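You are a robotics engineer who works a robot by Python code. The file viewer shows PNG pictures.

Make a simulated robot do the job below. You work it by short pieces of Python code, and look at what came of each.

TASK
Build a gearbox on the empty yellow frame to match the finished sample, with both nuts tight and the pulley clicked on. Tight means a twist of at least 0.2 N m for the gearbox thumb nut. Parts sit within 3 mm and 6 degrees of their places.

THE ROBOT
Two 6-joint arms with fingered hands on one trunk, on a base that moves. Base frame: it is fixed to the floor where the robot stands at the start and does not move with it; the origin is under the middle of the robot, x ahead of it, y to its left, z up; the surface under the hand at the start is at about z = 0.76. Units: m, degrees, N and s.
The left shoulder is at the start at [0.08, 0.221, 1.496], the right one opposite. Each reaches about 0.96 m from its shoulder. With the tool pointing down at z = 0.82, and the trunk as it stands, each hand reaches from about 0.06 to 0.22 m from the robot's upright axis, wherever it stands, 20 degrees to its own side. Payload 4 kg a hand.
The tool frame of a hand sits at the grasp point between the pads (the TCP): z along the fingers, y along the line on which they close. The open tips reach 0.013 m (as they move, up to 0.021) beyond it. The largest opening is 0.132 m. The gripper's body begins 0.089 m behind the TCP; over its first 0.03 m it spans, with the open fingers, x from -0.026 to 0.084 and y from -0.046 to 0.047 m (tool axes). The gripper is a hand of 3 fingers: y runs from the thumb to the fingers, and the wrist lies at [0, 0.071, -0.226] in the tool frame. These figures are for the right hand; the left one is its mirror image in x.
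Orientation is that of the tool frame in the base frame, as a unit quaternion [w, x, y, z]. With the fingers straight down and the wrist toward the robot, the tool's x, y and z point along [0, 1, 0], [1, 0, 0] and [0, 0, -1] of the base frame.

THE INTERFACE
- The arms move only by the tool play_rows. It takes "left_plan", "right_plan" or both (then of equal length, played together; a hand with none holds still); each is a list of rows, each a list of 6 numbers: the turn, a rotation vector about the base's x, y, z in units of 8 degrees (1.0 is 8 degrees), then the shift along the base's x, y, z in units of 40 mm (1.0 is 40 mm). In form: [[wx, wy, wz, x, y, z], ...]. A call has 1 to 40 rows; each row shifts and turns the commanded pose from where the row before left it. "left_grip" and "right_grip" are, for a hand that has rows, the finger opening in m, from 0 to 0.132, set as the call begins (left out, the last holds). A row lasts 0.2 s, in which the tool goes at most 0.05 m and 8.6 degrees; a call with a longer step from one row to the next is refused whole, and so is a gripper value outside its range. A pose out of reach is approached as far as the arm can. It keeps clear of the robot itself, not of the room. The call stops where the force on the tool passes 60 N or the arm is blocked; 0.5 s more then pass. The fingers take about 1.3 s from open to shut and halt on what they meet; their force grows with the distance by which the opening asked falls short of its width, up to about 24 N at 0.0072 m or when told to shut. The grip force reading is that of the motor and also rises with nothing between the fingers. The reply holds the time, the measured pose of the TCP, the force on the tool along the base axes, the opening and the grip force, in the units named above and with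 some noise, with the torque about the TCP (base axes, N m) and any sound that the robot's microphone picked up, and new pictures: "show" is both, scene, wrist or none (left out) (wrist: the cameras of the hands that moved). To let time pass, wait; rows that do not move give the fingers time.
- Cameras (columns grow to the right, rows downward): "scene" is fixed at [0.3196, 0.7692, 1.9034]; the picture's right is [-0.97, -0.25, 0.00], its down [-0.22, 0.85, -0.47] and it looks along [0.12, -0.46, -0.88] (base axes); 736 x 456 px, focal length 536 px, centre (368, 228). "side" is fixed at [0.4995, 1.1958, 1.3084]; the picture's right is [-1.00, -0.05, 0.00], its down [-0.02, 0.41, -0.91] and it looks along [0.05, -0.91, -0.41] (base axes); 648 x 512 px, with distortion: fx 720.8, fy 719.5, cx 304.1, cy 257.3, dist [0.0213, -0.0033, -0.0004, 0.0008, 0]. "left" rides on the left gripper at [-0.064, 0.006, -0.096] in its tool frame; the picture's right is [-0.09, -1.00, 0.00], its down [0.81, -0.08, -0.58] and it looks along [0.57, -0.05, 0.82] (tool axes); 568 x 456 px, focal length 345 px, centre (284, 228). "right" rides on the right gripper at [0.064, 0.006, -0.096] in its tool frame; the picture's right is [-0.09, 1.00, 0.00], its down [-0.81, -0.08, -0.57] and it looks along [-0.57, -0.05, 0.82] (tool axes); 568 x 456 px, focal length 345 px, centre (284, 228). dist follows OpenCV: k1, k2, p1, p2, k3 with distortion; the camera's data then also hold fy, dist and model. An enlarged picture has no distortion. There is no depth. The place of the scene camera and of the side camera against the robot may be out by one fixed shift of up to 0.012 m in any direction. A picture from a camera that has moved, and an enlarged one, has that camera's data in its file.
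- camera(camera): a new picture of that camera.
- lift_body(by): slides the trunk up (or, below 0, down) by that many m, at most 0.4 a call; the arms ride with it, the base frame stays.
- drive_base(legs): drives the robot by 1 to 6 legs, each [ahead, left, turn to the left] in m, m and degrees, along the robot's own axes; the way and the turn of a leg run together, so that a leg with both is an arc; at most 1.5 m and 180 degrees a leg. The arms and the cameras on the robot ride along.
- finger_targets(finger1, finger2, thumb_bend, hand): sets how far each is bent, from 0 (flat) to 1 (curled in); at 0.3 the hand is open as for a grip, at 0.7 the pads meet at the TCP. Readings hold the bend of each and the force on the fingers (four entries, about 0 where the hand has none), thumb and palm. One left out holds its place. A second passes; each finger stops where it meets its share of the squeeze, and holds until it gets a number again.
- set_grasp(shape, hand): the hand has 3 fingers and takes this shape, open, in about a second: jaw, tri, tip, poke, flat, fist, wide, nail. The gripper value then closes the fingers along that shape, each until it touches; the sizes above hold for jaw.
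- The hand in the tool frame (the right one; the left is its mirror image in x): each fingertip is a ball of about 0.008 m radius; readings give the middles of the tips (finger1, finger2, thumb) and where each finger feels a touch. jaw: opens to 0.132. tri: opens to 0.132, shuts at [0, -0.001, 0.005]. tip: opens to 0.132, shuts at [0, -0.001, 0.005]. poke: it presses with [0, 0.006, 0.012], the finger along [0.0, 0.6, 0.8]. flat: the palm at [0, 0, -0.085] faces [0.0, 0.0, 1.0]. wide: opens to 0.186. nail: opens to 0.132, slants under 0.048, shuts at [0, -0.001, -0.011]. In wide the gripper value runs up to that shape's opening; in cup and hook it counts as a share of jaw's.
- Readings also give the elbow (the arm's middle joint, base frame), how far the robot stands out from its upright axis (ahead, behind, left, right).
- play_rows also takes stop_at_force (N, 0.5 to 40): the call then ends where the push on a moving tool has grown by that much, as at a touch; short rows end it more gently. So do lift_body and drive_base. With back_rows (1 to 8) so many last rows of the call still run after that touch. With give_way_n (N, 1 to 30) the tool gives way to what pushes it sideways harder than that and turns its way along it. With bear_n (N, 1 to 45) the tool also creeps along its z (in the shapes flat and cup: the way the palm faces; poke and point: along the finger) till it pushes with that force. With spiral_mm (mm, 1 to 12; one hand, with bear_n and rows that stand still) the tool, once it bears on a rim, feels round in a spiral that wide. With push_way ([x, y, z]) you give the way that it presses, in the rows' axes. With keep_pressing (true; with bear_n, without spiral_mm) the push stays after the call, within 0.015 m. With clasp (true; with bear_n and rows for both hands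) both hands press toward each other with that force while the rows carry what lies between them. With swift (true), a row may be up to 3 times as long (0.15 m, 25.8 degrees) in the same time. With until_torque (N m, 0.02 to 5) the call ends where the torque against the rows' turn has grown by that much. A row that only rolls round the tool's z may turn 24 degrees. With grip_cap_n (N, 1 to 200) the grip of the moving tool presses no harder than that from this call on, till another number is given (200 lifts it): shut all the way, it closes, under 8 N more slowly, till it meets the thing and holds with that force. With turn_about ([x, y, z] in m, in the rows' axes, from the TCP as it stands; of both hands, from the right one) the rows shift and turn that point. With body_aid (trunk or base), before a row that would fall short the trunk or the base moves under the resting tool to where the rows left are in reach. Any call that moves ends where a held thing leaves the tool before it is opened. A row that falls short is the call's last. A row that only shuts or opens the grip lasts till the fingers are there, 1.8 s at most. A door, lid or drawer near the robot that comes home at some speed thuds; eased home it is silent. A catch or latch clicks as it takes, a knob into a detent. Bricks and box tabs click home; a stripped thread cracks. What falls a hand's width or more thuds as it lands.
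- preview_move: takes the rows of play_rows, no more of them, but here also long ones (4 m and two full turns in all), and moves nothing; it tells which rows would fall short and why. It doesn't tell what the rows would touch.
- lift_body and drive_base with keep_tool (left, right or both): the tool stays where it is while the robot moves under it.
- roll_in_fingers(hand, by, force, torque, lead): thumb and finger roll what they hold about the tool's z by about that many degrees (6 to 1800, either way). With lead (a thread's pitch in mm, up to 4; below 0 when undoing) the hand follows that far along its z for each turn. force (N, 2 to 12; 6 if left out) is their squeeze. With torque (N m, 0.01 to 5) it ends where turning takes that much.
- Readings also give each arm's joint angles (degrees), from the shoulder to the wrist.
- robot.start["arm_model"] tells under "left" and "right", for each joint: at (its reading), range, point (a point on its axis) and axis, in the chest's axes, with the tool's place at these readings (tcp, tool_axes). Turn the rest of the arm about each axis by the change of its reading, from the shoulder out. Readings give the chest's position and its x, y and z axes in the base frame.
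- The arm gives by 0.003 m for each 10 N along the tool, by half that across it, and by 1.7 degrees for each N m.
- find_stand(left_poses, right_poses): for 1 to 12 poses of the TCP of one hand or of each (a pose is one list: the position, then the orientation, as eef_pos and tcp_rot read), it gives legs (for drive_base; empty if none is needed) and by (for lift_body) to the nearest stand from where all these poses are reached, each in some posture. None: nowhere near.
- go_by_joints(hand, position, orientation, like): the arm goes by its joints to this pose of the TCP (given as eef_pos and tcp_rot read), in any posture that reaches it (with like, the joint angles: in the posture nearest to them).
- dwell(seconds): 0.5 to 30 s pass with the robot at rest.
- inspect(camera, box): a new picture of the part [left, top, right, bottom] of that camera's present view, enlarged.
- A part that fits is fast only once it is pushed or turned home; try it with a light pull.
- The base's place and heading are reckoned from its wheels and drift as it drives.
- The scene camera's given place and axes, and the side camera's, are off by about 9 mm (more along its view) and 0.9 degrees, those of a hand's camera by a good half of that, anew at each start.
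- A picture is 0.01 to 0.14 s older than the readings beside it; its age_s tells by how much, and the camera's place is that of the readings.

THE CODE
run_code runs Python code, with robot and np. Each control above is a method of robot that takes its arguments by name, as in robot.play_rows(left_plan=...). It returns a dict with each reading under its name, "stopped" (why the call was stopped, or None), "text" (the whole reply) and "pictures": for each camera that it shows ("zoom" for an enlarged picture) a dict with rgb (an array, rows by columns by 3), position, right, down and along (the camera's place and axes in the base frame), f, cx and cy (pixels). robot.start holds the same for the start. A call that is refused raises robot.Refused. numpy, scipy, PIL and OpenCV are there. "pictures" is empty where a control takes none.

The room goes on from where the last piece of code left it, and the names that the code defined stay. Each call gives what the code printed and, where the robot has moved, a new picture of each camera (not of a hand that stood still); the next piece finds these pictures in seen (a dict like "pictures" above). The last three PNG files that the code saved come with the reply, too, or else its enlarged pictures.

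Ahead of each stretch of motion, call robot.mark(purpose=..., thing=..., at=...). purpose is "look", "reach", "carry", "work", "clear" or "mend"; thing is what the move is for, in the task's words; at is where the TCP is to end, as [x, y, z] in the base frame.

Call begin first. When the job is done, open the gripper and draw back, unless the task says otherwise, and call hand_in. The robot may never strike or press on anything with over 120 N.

Request:
begin()

```text
The code runs in /workdir/runs/start0.
clock: 0.0
left_eef_pos: [0.3742, 0.8141, 1.0993]
left_tcp_rot: [0.0, 0.707, 0.707, -0.001]
left_force: [0.5, -0.5, -0.5]
left_ft_torque: [0.0, -0.05, 0.03]
left_opening: 0.1319
left_grip_force: 0.0
left_shape: jaw
left_bend: [0.3, 0.3, 0.3]
left_finger forces: [0.0, 0.0, 0.0, 0.0, 0.0, 0.0]
left_fingertips: [[-0.0121, 0.0742, 0.0051], [0.0116, 0.0739, 0.0046], [-0.0003, -0.0758, 0.0038]]
left_joint angles: [58.6, 62.3, 0.0, 29.5, -35.9, -110.9, -65.9]
left_elbow: [0.2617, 0.5168, 1.3543]
right_eef_pos: [0.6441, 0.0018, 1.0018]
right_tcp_rot: [0.0, 0.707, 0.707, -0.002]
right_force: [0.3, 0.3, 0.1]
right_ft_torque: [0.01, -0.04, -0.05]
right_opening: 0.1318
right_grip_force: 0.1
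right_shape: jaw
right_bend: [0.3, 0.3, 0.3]
right_finger forces: [0.0, 0.0, 0.0, 0.0, 0.0, 0.0]
right_fingertips: [[0.0119, 0.0742, 0.0048], [-0.0112, 0.0741, 0.0052], [0.0002, -0.0744, 0.004]]
right_joint angles: [-19.1, 59.4, 0.0, 18.4, 13.5, -115.5, 20.7]
right_elbow: [0.4003, -0.1096, 1.3388]
trunk travel left (down, up): [-0.748, 0.092]
robot x, y, heading: [0.0023, 0.0003, -0.1]
stands out: [0.779, 0.29, 0.867, 0.308]
chest position: [0.0046, 0.0049, 1.4958]
chest axes: [[1.0, 0.0, -0.0032], [0.0, 1.0, -0.0024], [0.0032, 0.0024, 1.0]]
at 0 s; pictures: scene, right, left, side
```

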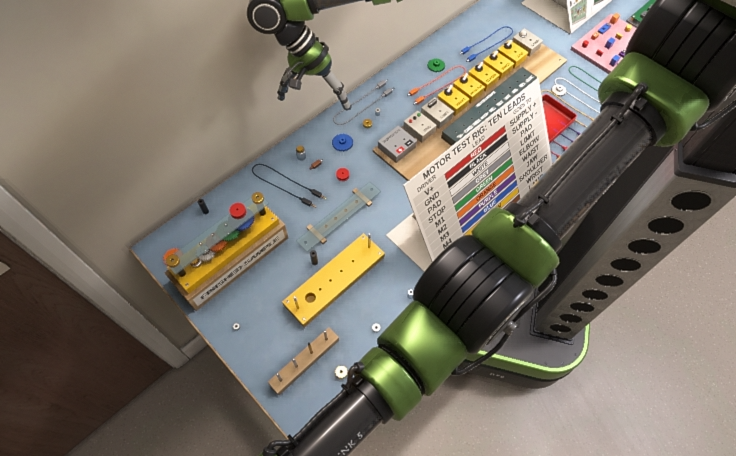

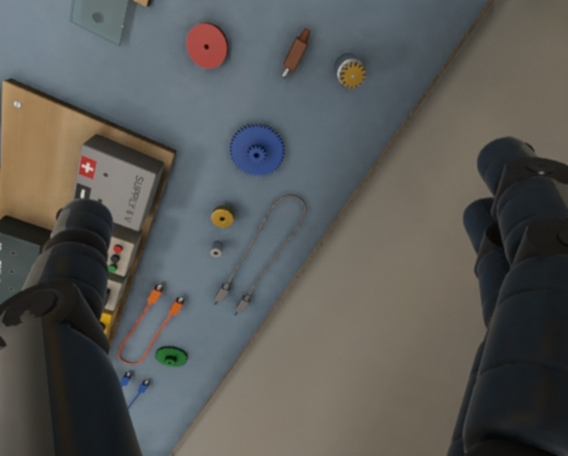

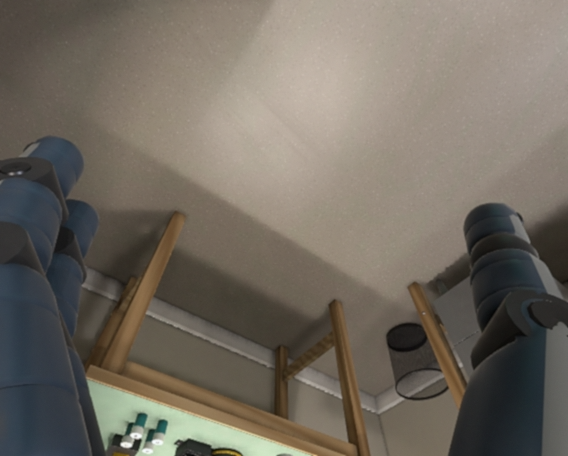

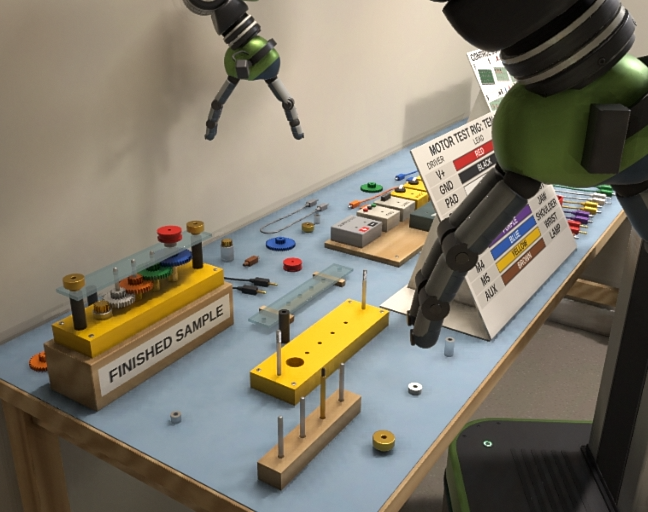

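```python
from PIL import Image
import cv2
print(robot.start.keys())
print(robot.start['arm_model'])
for k,v in robot.start['pictures'].items():
    print(k,{a:b for a,b in v.items() if a!='rgb'})
def zoom(cam,box,name=None):
    r=robot.inspect(camera=cam,box=box)
    p=r['pictures']['zoom']
    if name: Image.fromarray(p['rgb']).save(name)
    return p
z1=zoom('side',[20,200,250,420],'a.png')
z2=zoom('scene',[150,180,300,320],'b.png')
z3=zoom('side',[230,240,470,500],'c.png')
print({a:b for a,b in z1.items() if a!='rgb'}, z1['rgb'].shape)
```

```text
dict_keys(['stopped', 'text', 'clock', 'left_eef_pos', 'left_tcp_rot', 'left_force', 'left_ft_torque', 'left_opening', 'left_grip_force', 'left_shape', 'left_bend', 'left_finger forces', 'left_fingertips', 'left_joint angles', 'left_elbow', 'right_eef_pos', 'right_tcp_rot', 'right_force', 'right_ft_torque', 'right_opening', 'right_grip_force', 'right_shape', 'right_bend', 'right_finger forces', 'right_fingertips', 'right_joint angles', 'right_elbow', 'trunk travel left (down, up)', 'robot x, y, heading', 'stands out', 'chest position', 'chest axes', 'pictures', 'arm_model'])
{'left': {'at': [58.59, 62.32, 0.0, 29.46, -35.88, -110.93, -65.95], 'range': [[-107.0, 107.0], [-66.0, 124.0], [0.0, 0.0], [2.0, 147.0], [-164.0, 164.0], [-115.0, 115.0], [-172.0, 172.0]], 'point': [[0.0748, 0.217, 0.1045], [0.0752, 0.2173, 0.0009], [0.1272, 0.3024, -0.051], [0.2578, 0.5161, -0.1384], [0.3156, 0.6105, -0.1725], [0.4367, 0.8089, -0.1644], [0.392, 0.8091, -0.2183]], 'axis': [[-0.0032, -0.0024, 1.0], [0.8535, -0.5211, 0.0015], [0.0, 0.0, 0.0], [0.8535, -0.5211, 0.0015], [-0.5207, -0.853, -0.0348], [0.703, -0.4053, -0.5844], [0.6385, -0.0023, 0.7696]], 'slides': [False, False, False, False, False, False, False], 'tcp': [0.3672, 0.8096, -0.3904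], 'tool_axes': [[-0.0004, 1.0, 0.0034], [1.0, 0.0004, 0.0056], [0.0056, 0.0034, -1.0]]}, 'right': {'at': [-19.09, 59.42, 0.0, 18.44, 13.5, -115.54, 20.73], 'range': [[-107.0, 107.0], [-66.0, 124.0], [0.0, 0.0], [2.0, 147.0], [-164.0, 164.0], [-115.0, 115.0], [-172.0, 172.0]], 'point': [[0.0748, -0.2246, 0.1035], [0.0752, -0.2244, -0.0001], [0.1669, -0.1926, -0.057], [0.399, -0.1121, -0.1569], [0.4928, -0.0796, -0.2167], [0.7078, -0.0051, -0.2647], [0.663, -0.0049, -0.3185]], 'axis': [[0.0032, 0.0024, -1.0], [0.3271, -0.945, -0.0012], [0.0, 0.0, 0.0], [0.3271, -0.945, -0.0012], [0.9245, 0.3203, -0.2065], [0.2724, -0.9344, -0.2296], [-0.6391, 0.0027, -0.7691]], 'slides': [False, False, False, False, False, False, False], 'tcp': [0.6382, -0.0043, -0.4906], 'tool_axes': [[-0.0001, 1.0, 0.0036], [1.0, 0.0001, 0.0048], [0.0048, 0.0036, -1.0]]}}
scene {'position': array([0.3196, 0.7692, 1.9034]), 'right': array([-0.9684, -0.2494,  0.    ]), 'down': array([-0.2198,  0.8536, -0.4724]), 'along': array([ 0.1178, -0.4575, -0.8814]), 'f': 535.8, 'cx': 368.0, 'cy': 228.0, 'age_s': 0.091}
right {'position': array([0.6527, 0.0643, 1.0971]), 'right': array([ 0.9956, -0.0939, -0.0018]), 'down': array([-0.0757, -0.8132,  0.5771]), 'along': array([-0.0556, -0.5744, -0.8167]), 'f': 345.2, 'cx': 284.0, 'cy': 228.0, 'age_s': 0.098}
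left {'position': array([0.3807, 0.7516, 1.1958]), 'right': array([-0.9957, -0.0928,  0.0013]), 'down': array([-0.0752,  0.8154,  0.574 ]), 'along': array([-0.0544,  0.5714, -0.8189]), 'f': 345.2, 'cx': 284.0, 'cy': 228.0, 'age_s': 0.098}
side {'position': array([0.4995, 1.1958, 1.3084]), 'right': array([-0.9987, -0.0507,  0.    ]), 'down': array([-0.021 ,  0.4133, -0.9103]), 'along': array([ 0.0462, -0.9092, -0.4139]), 'f': 720.8, 'cx': 304.1, 'cy': 257.3, 'fy': 719.5, 'dist': array([ 0.0213, -0.0033, -0.0004,  0.0008,  0.    ]), 'model': 'radial', 'age_s': 0.114}
{'position': array([0.4995, 1.1958, 1.3084]), 'right': array([-0.9987, -0.0507,  0.    ]), 'down': array([-0.021 ,  0.4133, -0.9103]), 'along': array([ 0.0462, -0.9092, -0.4139]), 'f': 1679.8, 'cx': 717.1, 'cy': 133.7, 'age_s': 0.114} (513, 648, 3)
at 0 s; pictures: a.png, b.png, c.png
```

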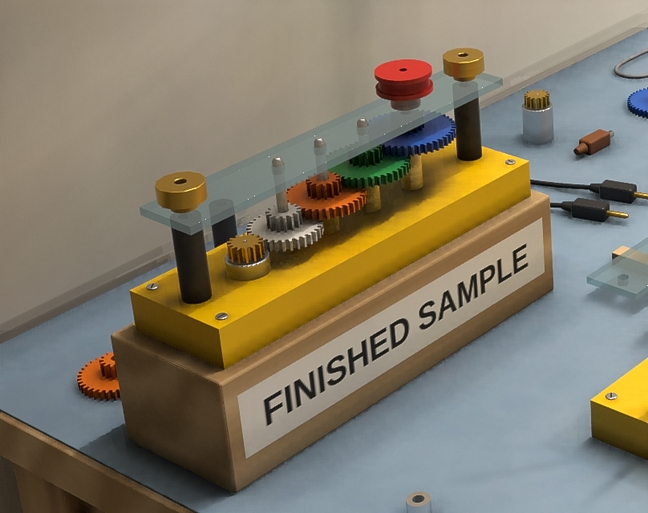

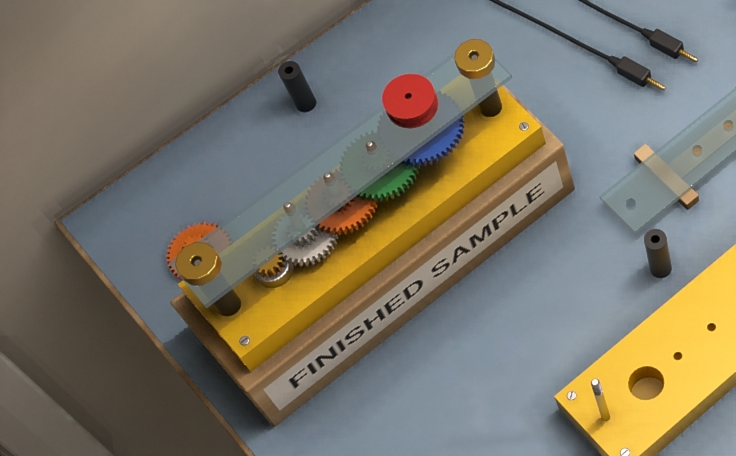

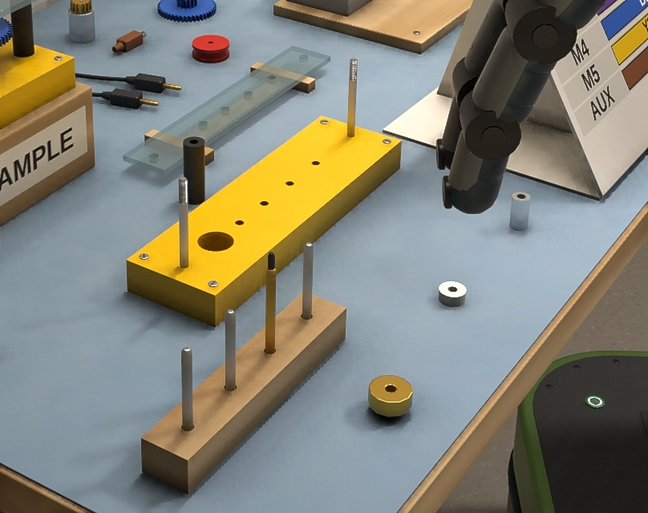

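```python
z1=zoom('side',[60,255,168,340],'a.png')
z2=zoom('side',[120,210,228,295],'b.png')
z3=zoom('scene',[160,190,283,290],'c.png')
```

```text
at 0 s; pictures: a.png, b.png, c.png
```

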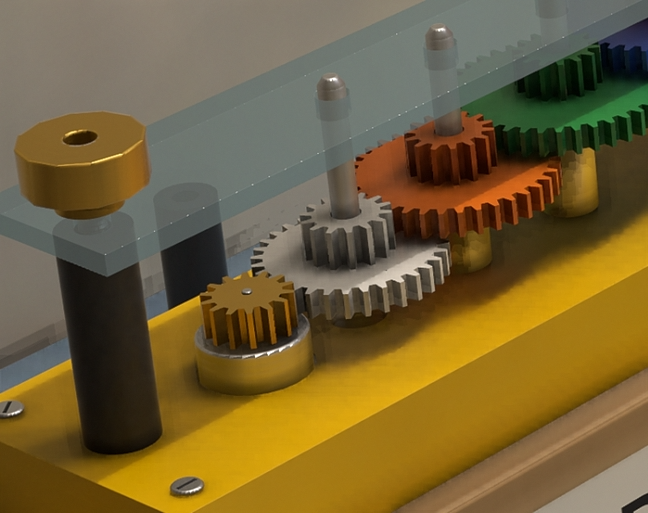

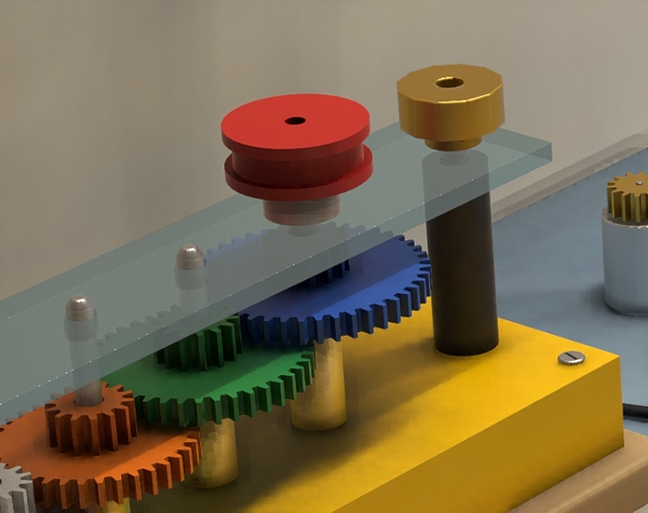

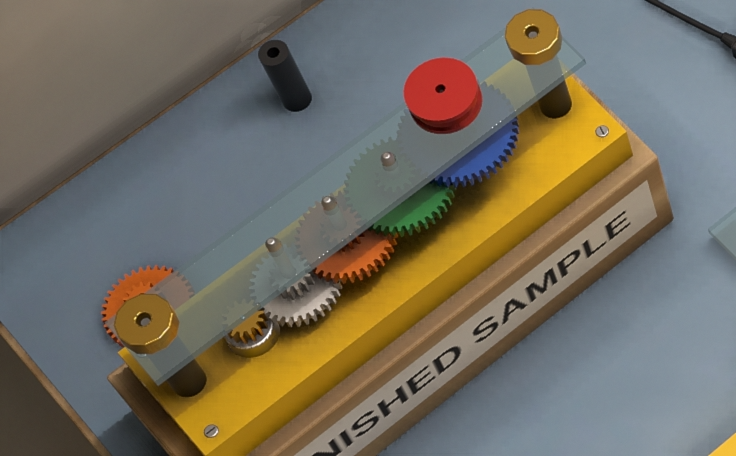

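```python
z1=zoom('side',[205,175,390,300],'a.png')
z2=zoom('scene',[280,50,460,190],'b.png')
z3=zoom('scene',[220,220,430,400],'c.png')
```

```text
at 0 s; pictures: a.png, b.png, c.png
```

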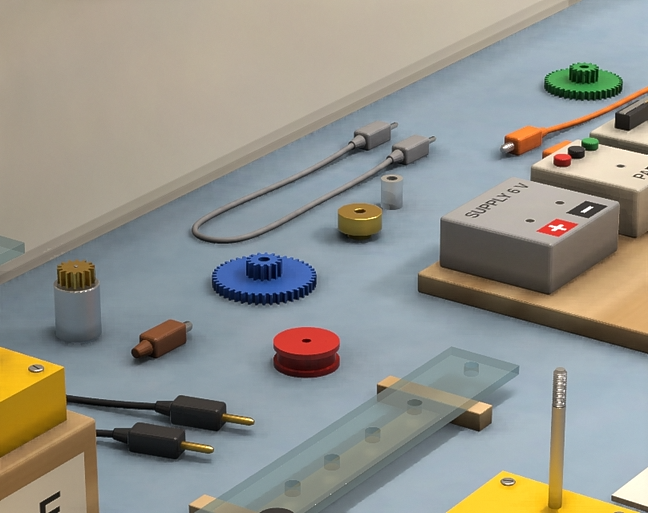

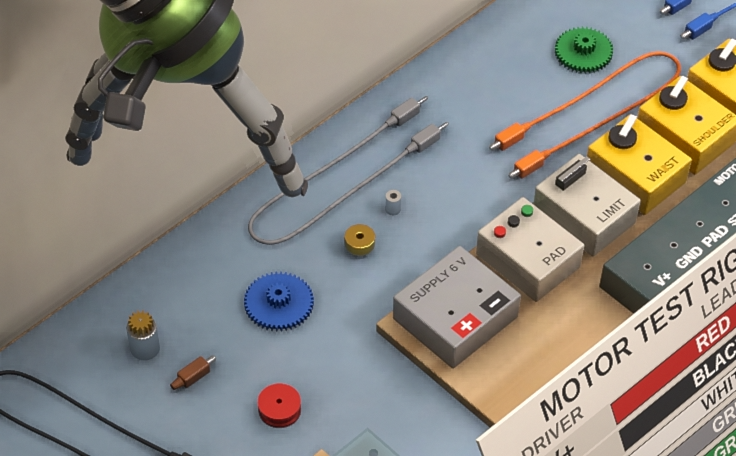

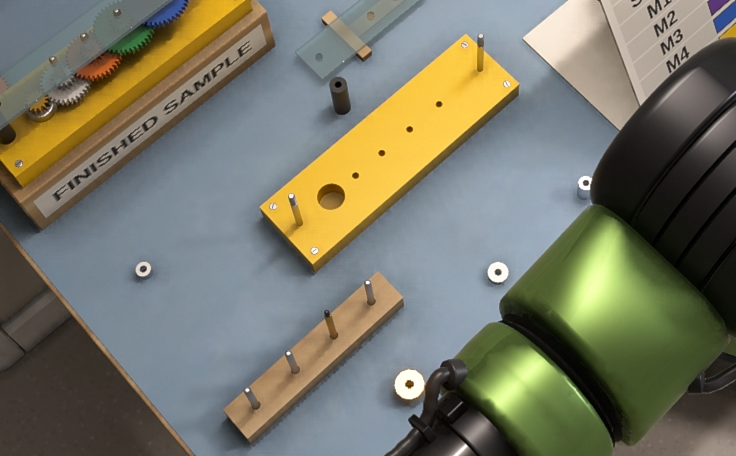

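```python
z1=zoom('scene',[430,0,680,170],'a.png')
z2=zoom('side',[380,130,648,340],'b.png')
z3=zoom('side',[330,300,500,470],'c.png')
```

```text
at 0 s; pictures: a.png, b.png, c.png
```

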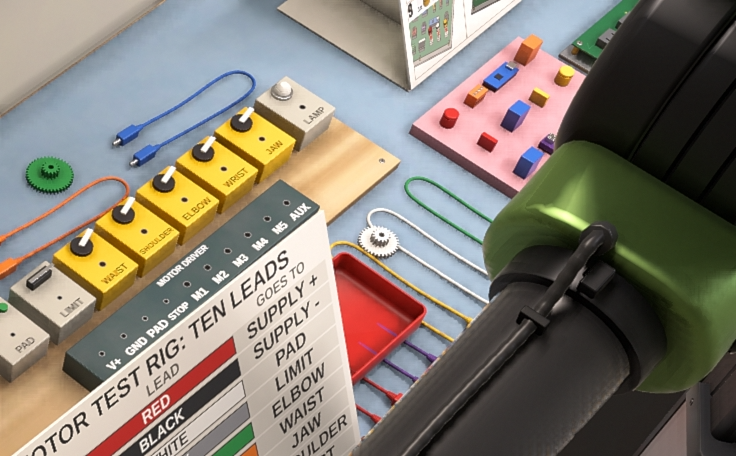

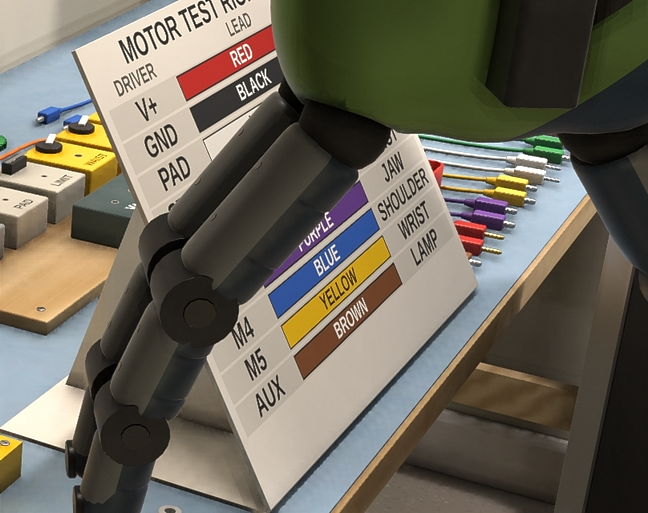

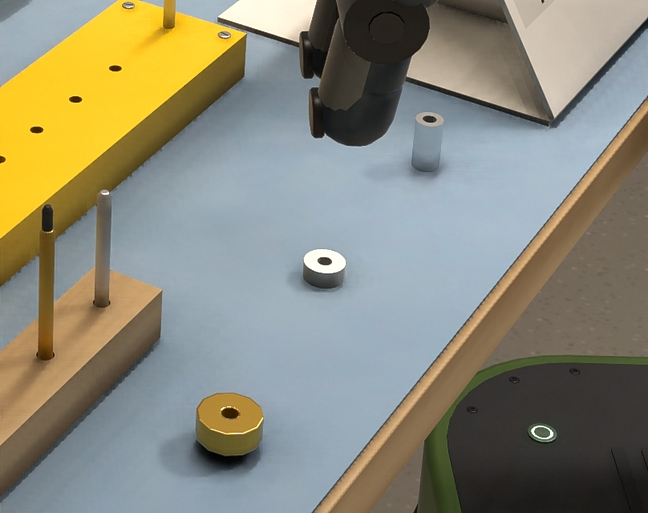

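```python
from scipy.spatial.transform import Rotation as Rot
np.set_printoptions(precision=4,suppress=True,linewidth=150)
def ray(p,u,v):
    if 'dist' in p and p.get('dist') is not None:
        K=np.array([[p['f'],0,p['cx']],[0,p.get('fy',p['f']),p['cy']],[0,0,1]])
        x,y=cv2.undistortPoints(np.array([[[u,v]]],float),K,np.array(p['dist']))[0,0]
    else:
        x=(u-p['cx'])/p['f']; y=(v-p['cy'])/p['f']
    d=np.array(p['along'])+x*np.array(p['right'])+y*np.array(p['down'])
    return np.array(p['position']),d/np.linalg.norm(d)
def onz(p,u,v,z):
    o,d=ray(p,u,v); return o+d*(z-o[2])/d[2]
def proj(p,X):
    X=np.atleast_2d(X)-np.array(p['position'])
    x=X@p['right'];y=X@p['down'];z=X@p['along']
    x=x/z;y=y/z
    if 'dist' in p:
        k1,k2,p1,p2,k3=p['dist']; r2=x*x+y*y; g=1+k1*r2+k2*r2*r2+k3*r2**3
        x,y=x*g+2*p1*x*y+p2*(r2+2*x*x), y*g+p1*(r2+2*y*y)+2*p2*x*y
    return np.squeeze(np.stack([p['cx']+p['f']*x,p['cy']+p.get('fy',p['f'])*y],-1))
def tri(*obs):
    A=np.zeros((3,3));b=np.zeros(3);R=[]
    for p,u,v in obs:
        o,d=ray(p,u,v);M=np.eye(3)-np.outer(d,d);A+=M;b+=M@o;R.append((o,M))
    X=np.linalg.solve(A,b)
    return X,[round(float(np.linalg.norm(M@(X-o))),4) for o,M in R]
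P0=robot.start['pictures']; S=P0['scene'];D=P0['side'];Rr=P0['right']
pts={'red':((343,173),(292,262),(207,46)),'blue':((342,140),(280,240),(257,154)),'nutA':((367,122),(308,226),(223,217)),'motor':((300,150),(227,241),(352,76)),'green':((436,63),(371,184),(172,357)),'spM':((378,110),(317,213),(216,252))}
for k,(a,b,c) in pts.items():
    print(k,tri((S,*a),(D,*b)),tri((S,*a),(D,*b),(Rr,*c)), onz(Rr,*c,0.77))
for k,a in {'white':(559,90),'orange':(171,257),'sl1':(203,210),'sl2':(314,261),'spS':(236,327),'spD':(376,328),'spT':(411,293),'nutB':(341,373),'tablecorner1':(130,247),'tablecorner2':(290,437),'sign1':(387,235),'frameA':(283,302),'frameB':(368,233)}.items():
    print(k,onz(S,*a,0.765))
```

```text
red (array([0.5754, 0.0448, 0.7737]), [0.0041, 0.0041]) (array([0.579 , 0.0304, 0.7626]), [0.0081, 0.0052, 0.0043]) [0.5833 0.0279 0.77  ]
blue (array([ 0.6055, -0.055 ,  0.773 ]), [0.0033, 0.0033]) (array([ 0.609 , -0.0703,  0.7634]), [0.008, 0.0038, 0.0049]) [ 0.6119 -0.0723  0.77  ]
nutA (array([ 0.5564, -0.1296,  0.7727]), [0.0028, 0.0028]) (array([ 0.5593, -0.1431,  0.7648]), [0.0069, 0.003, 0.0045]) [ 0.5629 -0.1441  0.77  ]
motor (array([0.693 , 0.0232, 0.8023]), [0.0037, 0.0037]) (array([0.6995, 0.0029, 0.7891]), [0.0107, 0.0051, 0.0067]) [ 0.7058 -0.0074  0.77  ]
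green (array([ 0.4209, -0.3844,  0.7761]), [0.0055, 0.0055]) (array([ 0.4235, -0.401 ,  0.7665]), [0.009, 0.0055, 0.0053]) [ 0.431  -0.3976  0.77  ]
spM (array([ 0.5377, -0.1667,  0.7859]), [0.0051, 0.0051]) (array([ 0.5419, -0.1844,  0.7755]), [0.0101, 0.0048, 0.0064]) [ 0.5444 -0.1938  0.77  ]
white [ 0.0637 -0.379   0.765 ]
orange [0.8994 0.368  0.765 ]
sl1 [0.8765 0.2308 0.765 ]
sl2 [0.572  0.2943 0.765 ]
spS [0.6907 0.4891 0.765 ]
spD [0.3928 0.4147 0.765 ]
spT [0.3359 0.3157 0.765 ]
nutB [0.4404 0.5279 0.765 ]
tablecorner1 [1.0043 0.3681 0.765 ]
tablecorner2 [0.5044 0.6749 0.765 ]
sign1 [0.423  0.1854 0.765 ]
frameA [0.6095 0.4084 0.765 ]
frameB [0.4684 0.1915 0.765 ]
at 0 s; pictures: none, as the robot has not moved
```

```python
import time, os
print(os.cpu_count())
z1=zoom('side',[190,60,320,160],'a.png')
z2=zoom('right',[0,150,200,330],'b.png')
z3=zoom('right',[400,110,568,280],'c.png')
print('sign top L',tri((S,404,185),(D,410,150)))
print('sign bottom front L', onz(D,475,335,0.76),' back', onz(D,381,305,0.76),' front R',onz(D,578,250,0.76))
print('sign top R', onz(S,538,79,1.0))
print('nut sample L',tri((S,184,259),(D,74,278)),'R',tri((S,258,197),(D,195,224)))
print('stud L',tri((S,296,298),(D,279,331)),'R',tri((S,369,235),(D,364,270)))
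```

```text
2
sign top L (array([0.3969, 0.2029, 1.025 ]), [0.004, 0.004])
sign bottom front L [0.2935 0.257  0.76  ]  back [0.4282 0.1698 0.76  ]  front R [ 0.0502 -0.0677  0.76  ]
sign top R [ 0.165  -0.1631  1.    ]
nut sample L (array([0.8077, 0.4201, 0.9176]), [0.0123, 0.0123]) R (array([0.7008, 0.2463, 0.924 ]), [0.0033, 0.0033])
stud L (array([0.567 , 0.4208, 0.8532]), [0.0032, 0.0032]) R (array([0.4569, 0.2401, 0.854 ]), [0.0035, 0.0035])
at 0 s; pictures: a.png, b.png, c.png
```

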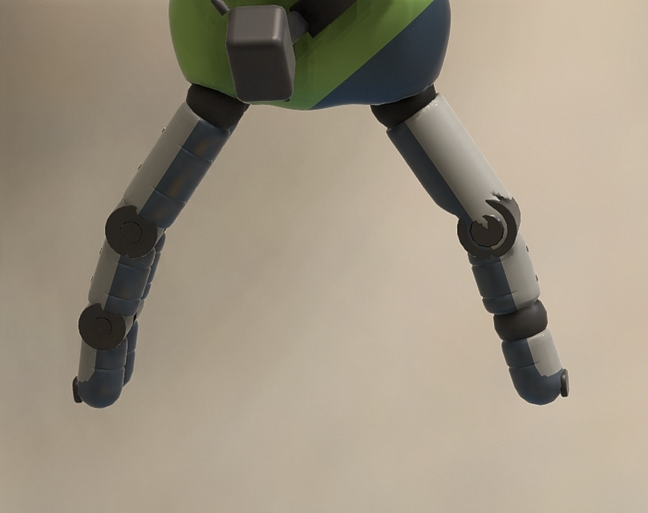

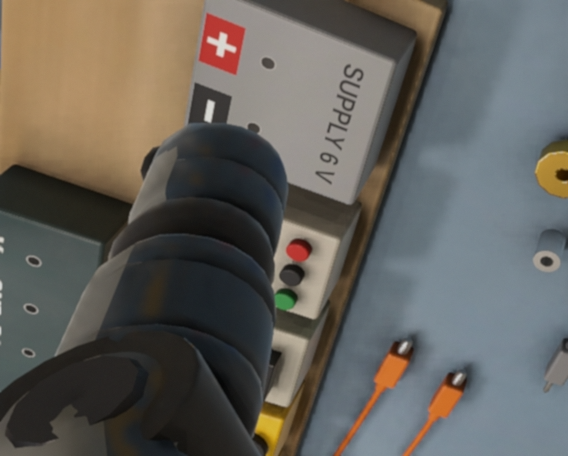

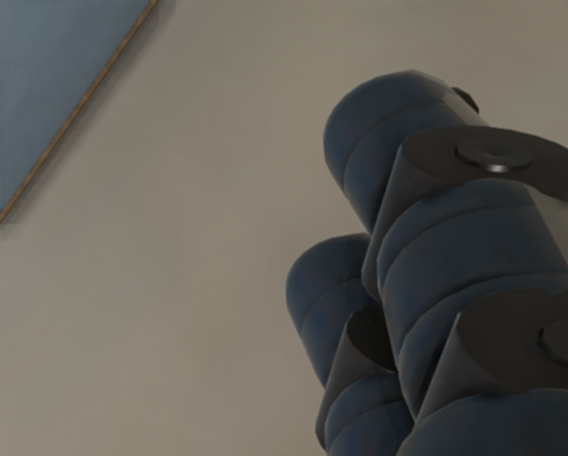

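```python
import pickle
SZ={'scene':(736,456),'side':(648,512),'left':(568,456),'right':(568,456)}
def zat(cam,u,v,k=6,name=None):
    W,H=SZ[cam]; w=W/k;h=H/k
    l=int(round(min(max(u-w/2,0),W-w)));t=int(round(min(max(v-h/2,0),H-h)))
    return zoom(cam,[l,t,min(W,int(round(l+w))),min(H,int(round(t+h)))],name)
t0=time.time()
Z0={}
Z0['sc_frameL']=zat('scene',315,290,6)
Z0['sc_frameR']=zat('scene',350,255,6)
Z0['sc_rack']=zat('scene',315,362,6)
Z0['sd_frame']=zat('side',295,365,6)
Z0['sd_frameR']=zat('side',345,310,6)
Z0['sd_rack']=zat('side',310,415,6)
print(time.time()-t0)
def sheet(ims,name,cols=2):
    ims=[i['rgb'] if isinstance(i,dict) else i for i in ims]
    h=max(i.shape[0] for i in ims);w=max(i.shape[1] for i in ims)
    rows=(len(ims)+cols-1)//cols
    out=np.zeros((rows*h,cols*w,3),np.uint8)
    for n,i in enumerate(ims):
        out[(n//cols)*h:(n//cols)*h+i.shape[0],(n%cols)*w:(n%cols)*w+i.shape[1]]=i
    Image.fromarray(out).save(name)
sheet([Z0['sc_frameL'],Z0['sc_frameR']],'a.png')
sheet([Z0['sd_frame'],Z0['sd_frameR']],'b.png')
sheet([Z0['sc_rack'],Z0['sd_rack']],'c.png')
for k,p in Z0.items(): print(k,p['rgb'].shape,p['f'],p['cx'],p['cy'])
```

```text
6.1423256397247314
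sc_frameL (456, 736, 3) 3206.4 682.1 -143.0
sc_frameR (456, 736, 3) 3206.4 472.7 66.4
sc_rack (456, 736, 3) 3206.4 682.1 -573.8
sd_frame (513, 648, 3) 4327.1 378.7 -387.9
sd_frameR (513, 648, 3) 4327.1 78.7 -57.5
sd_rack (513, 648, 3) 4327.1 288.6 -687.8
at 0 s; pictures: a.png, b.png, c.png
```

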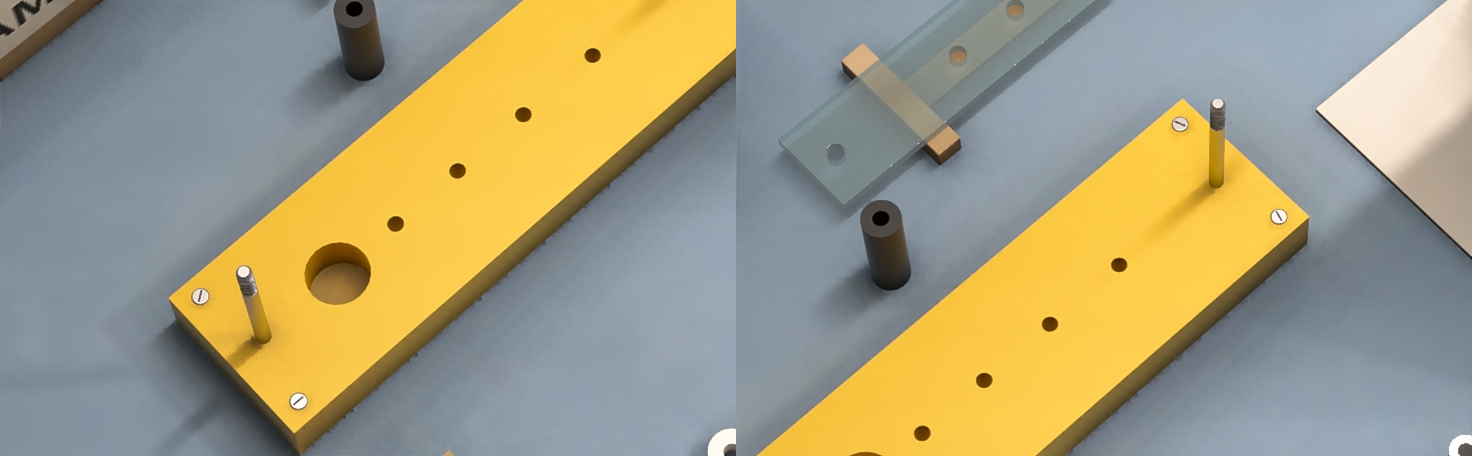

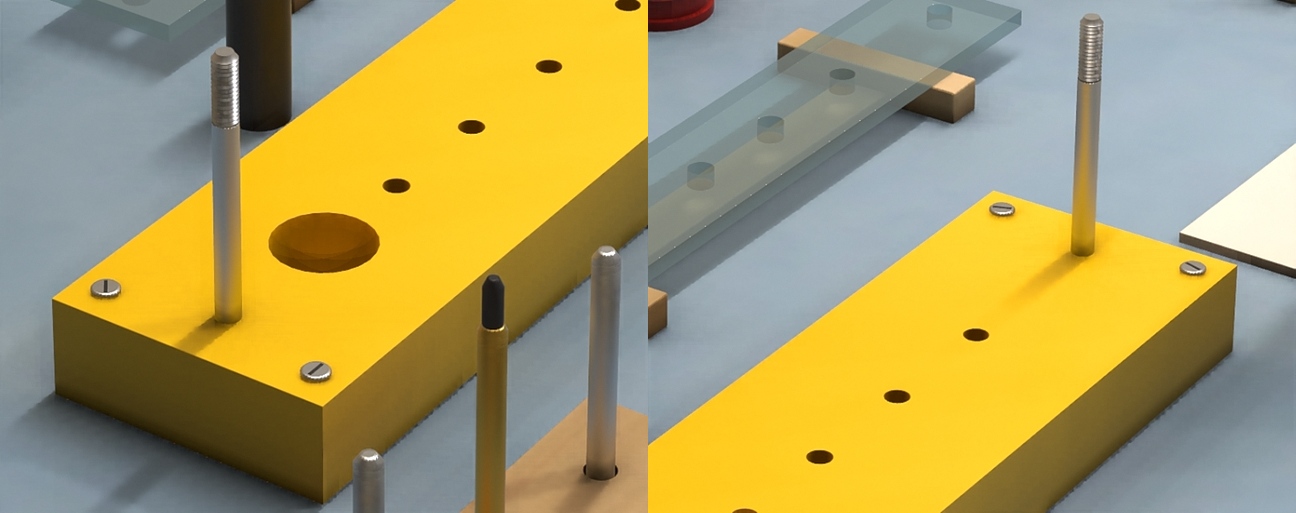

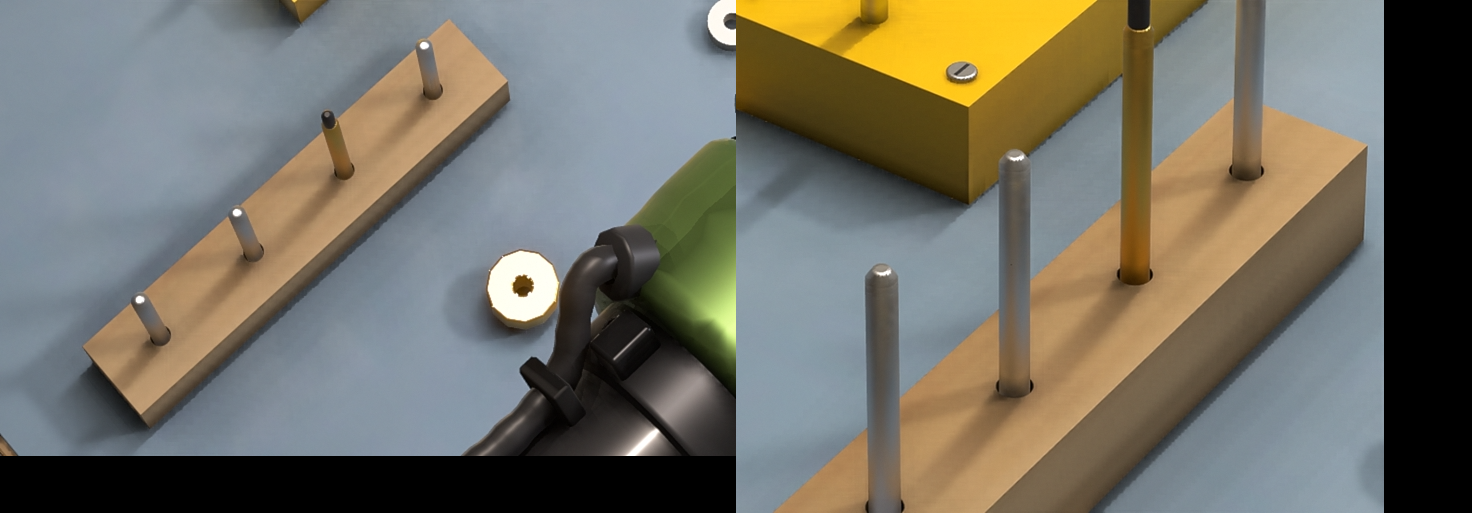

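```python
Z0['sc_cover']=zat('scene',340,215,6)
Z0['sd_cover']=zat('side',300,297,6)
Z0['sc_mid']=zat('scene',340,142,6)
Z0['sd_mid']=zat('side',270,240,6)
Z0['r_mid']=zoom('right',[170,10,398,193])
Z0['r_mid2']=zoom('right',[110,195,338,378])
sheet([Z0['sc_cover'],Z0['sd_cover']],'a.png')
sheet([Z0['sc_mid'],Z0['sd_mid']],'b.png')
sheet([Z0['r_mid'],Z0['r_mid2']],'c.png')
```

```text
at 0 s; pictures: a.png, b.png, c.png
```

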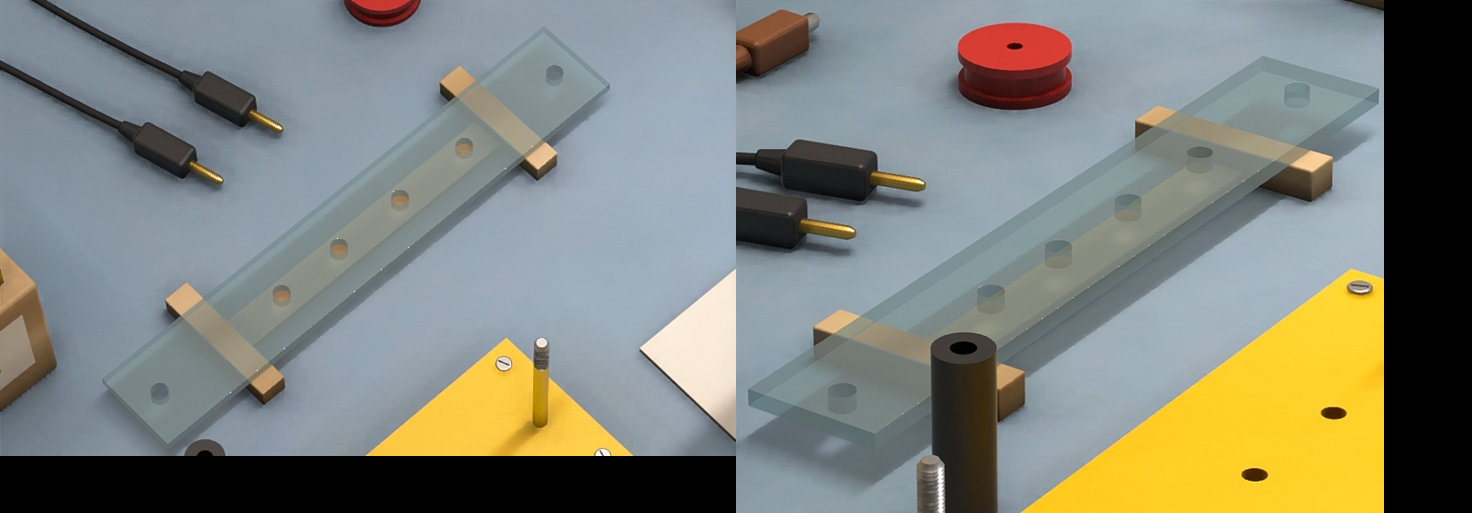

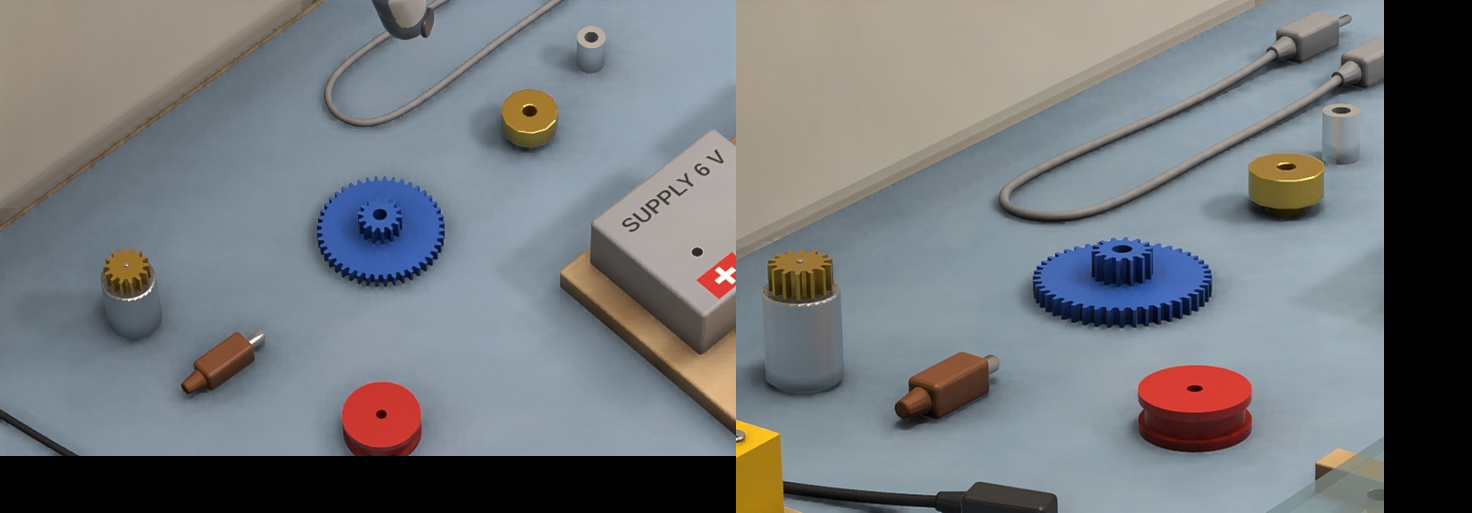

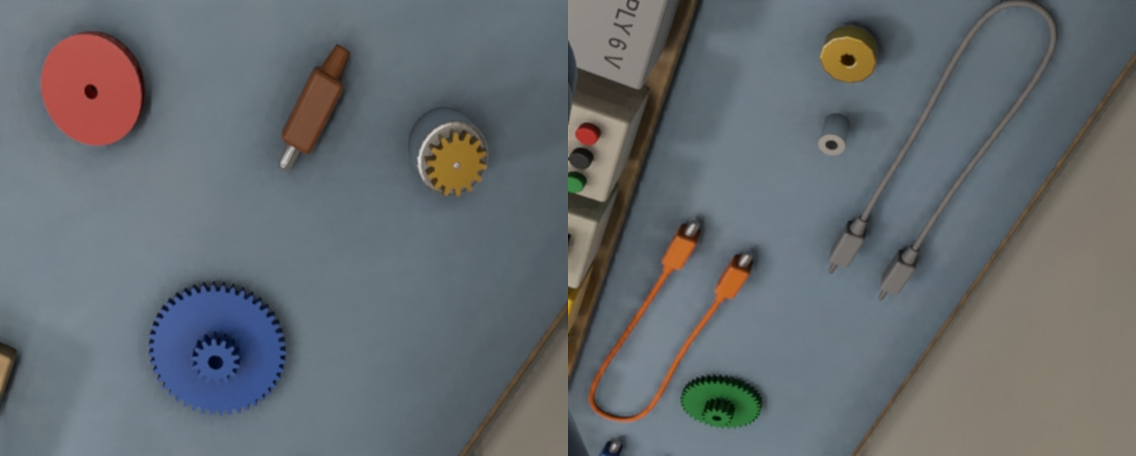

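```python
Z0['sc_spS']=zat('scene',236,326,6)
Z0['sd_spS']=zat('side',175,416,6)
Z0['sc_spD']=zat('scene',380,330,6)
Z0['sd_spD']=zat('side',425,370,6)
Z0['sc_white']=zat('scene',559,90,6)
Z0['sc_green']=zat('scene',420,80,6)
Z0['sd_green']=zat('side',340,200,6)
Z0['sc_samp']=zat('scene',205,232,6)
Z0['sd_or']=zat('side',60,330,6)
Z0['sd_nutB']=zat('side',380,440,6)
sheet([Z0['sc_spS'],Z0['sd_spS'],Z0['sc_spD'],Z0['sd_spD']],'a.png')
sheet([Z0['sc_white'],Z0['sd_nutB'],Z0['sc_green'],Z0['sd_green']],'b.png')
sheet([Z0['sc_samp'],Z0['sd_or']],'c.png')
```

```text
at 0 s; pictures: a.png, b.png, c.png
```

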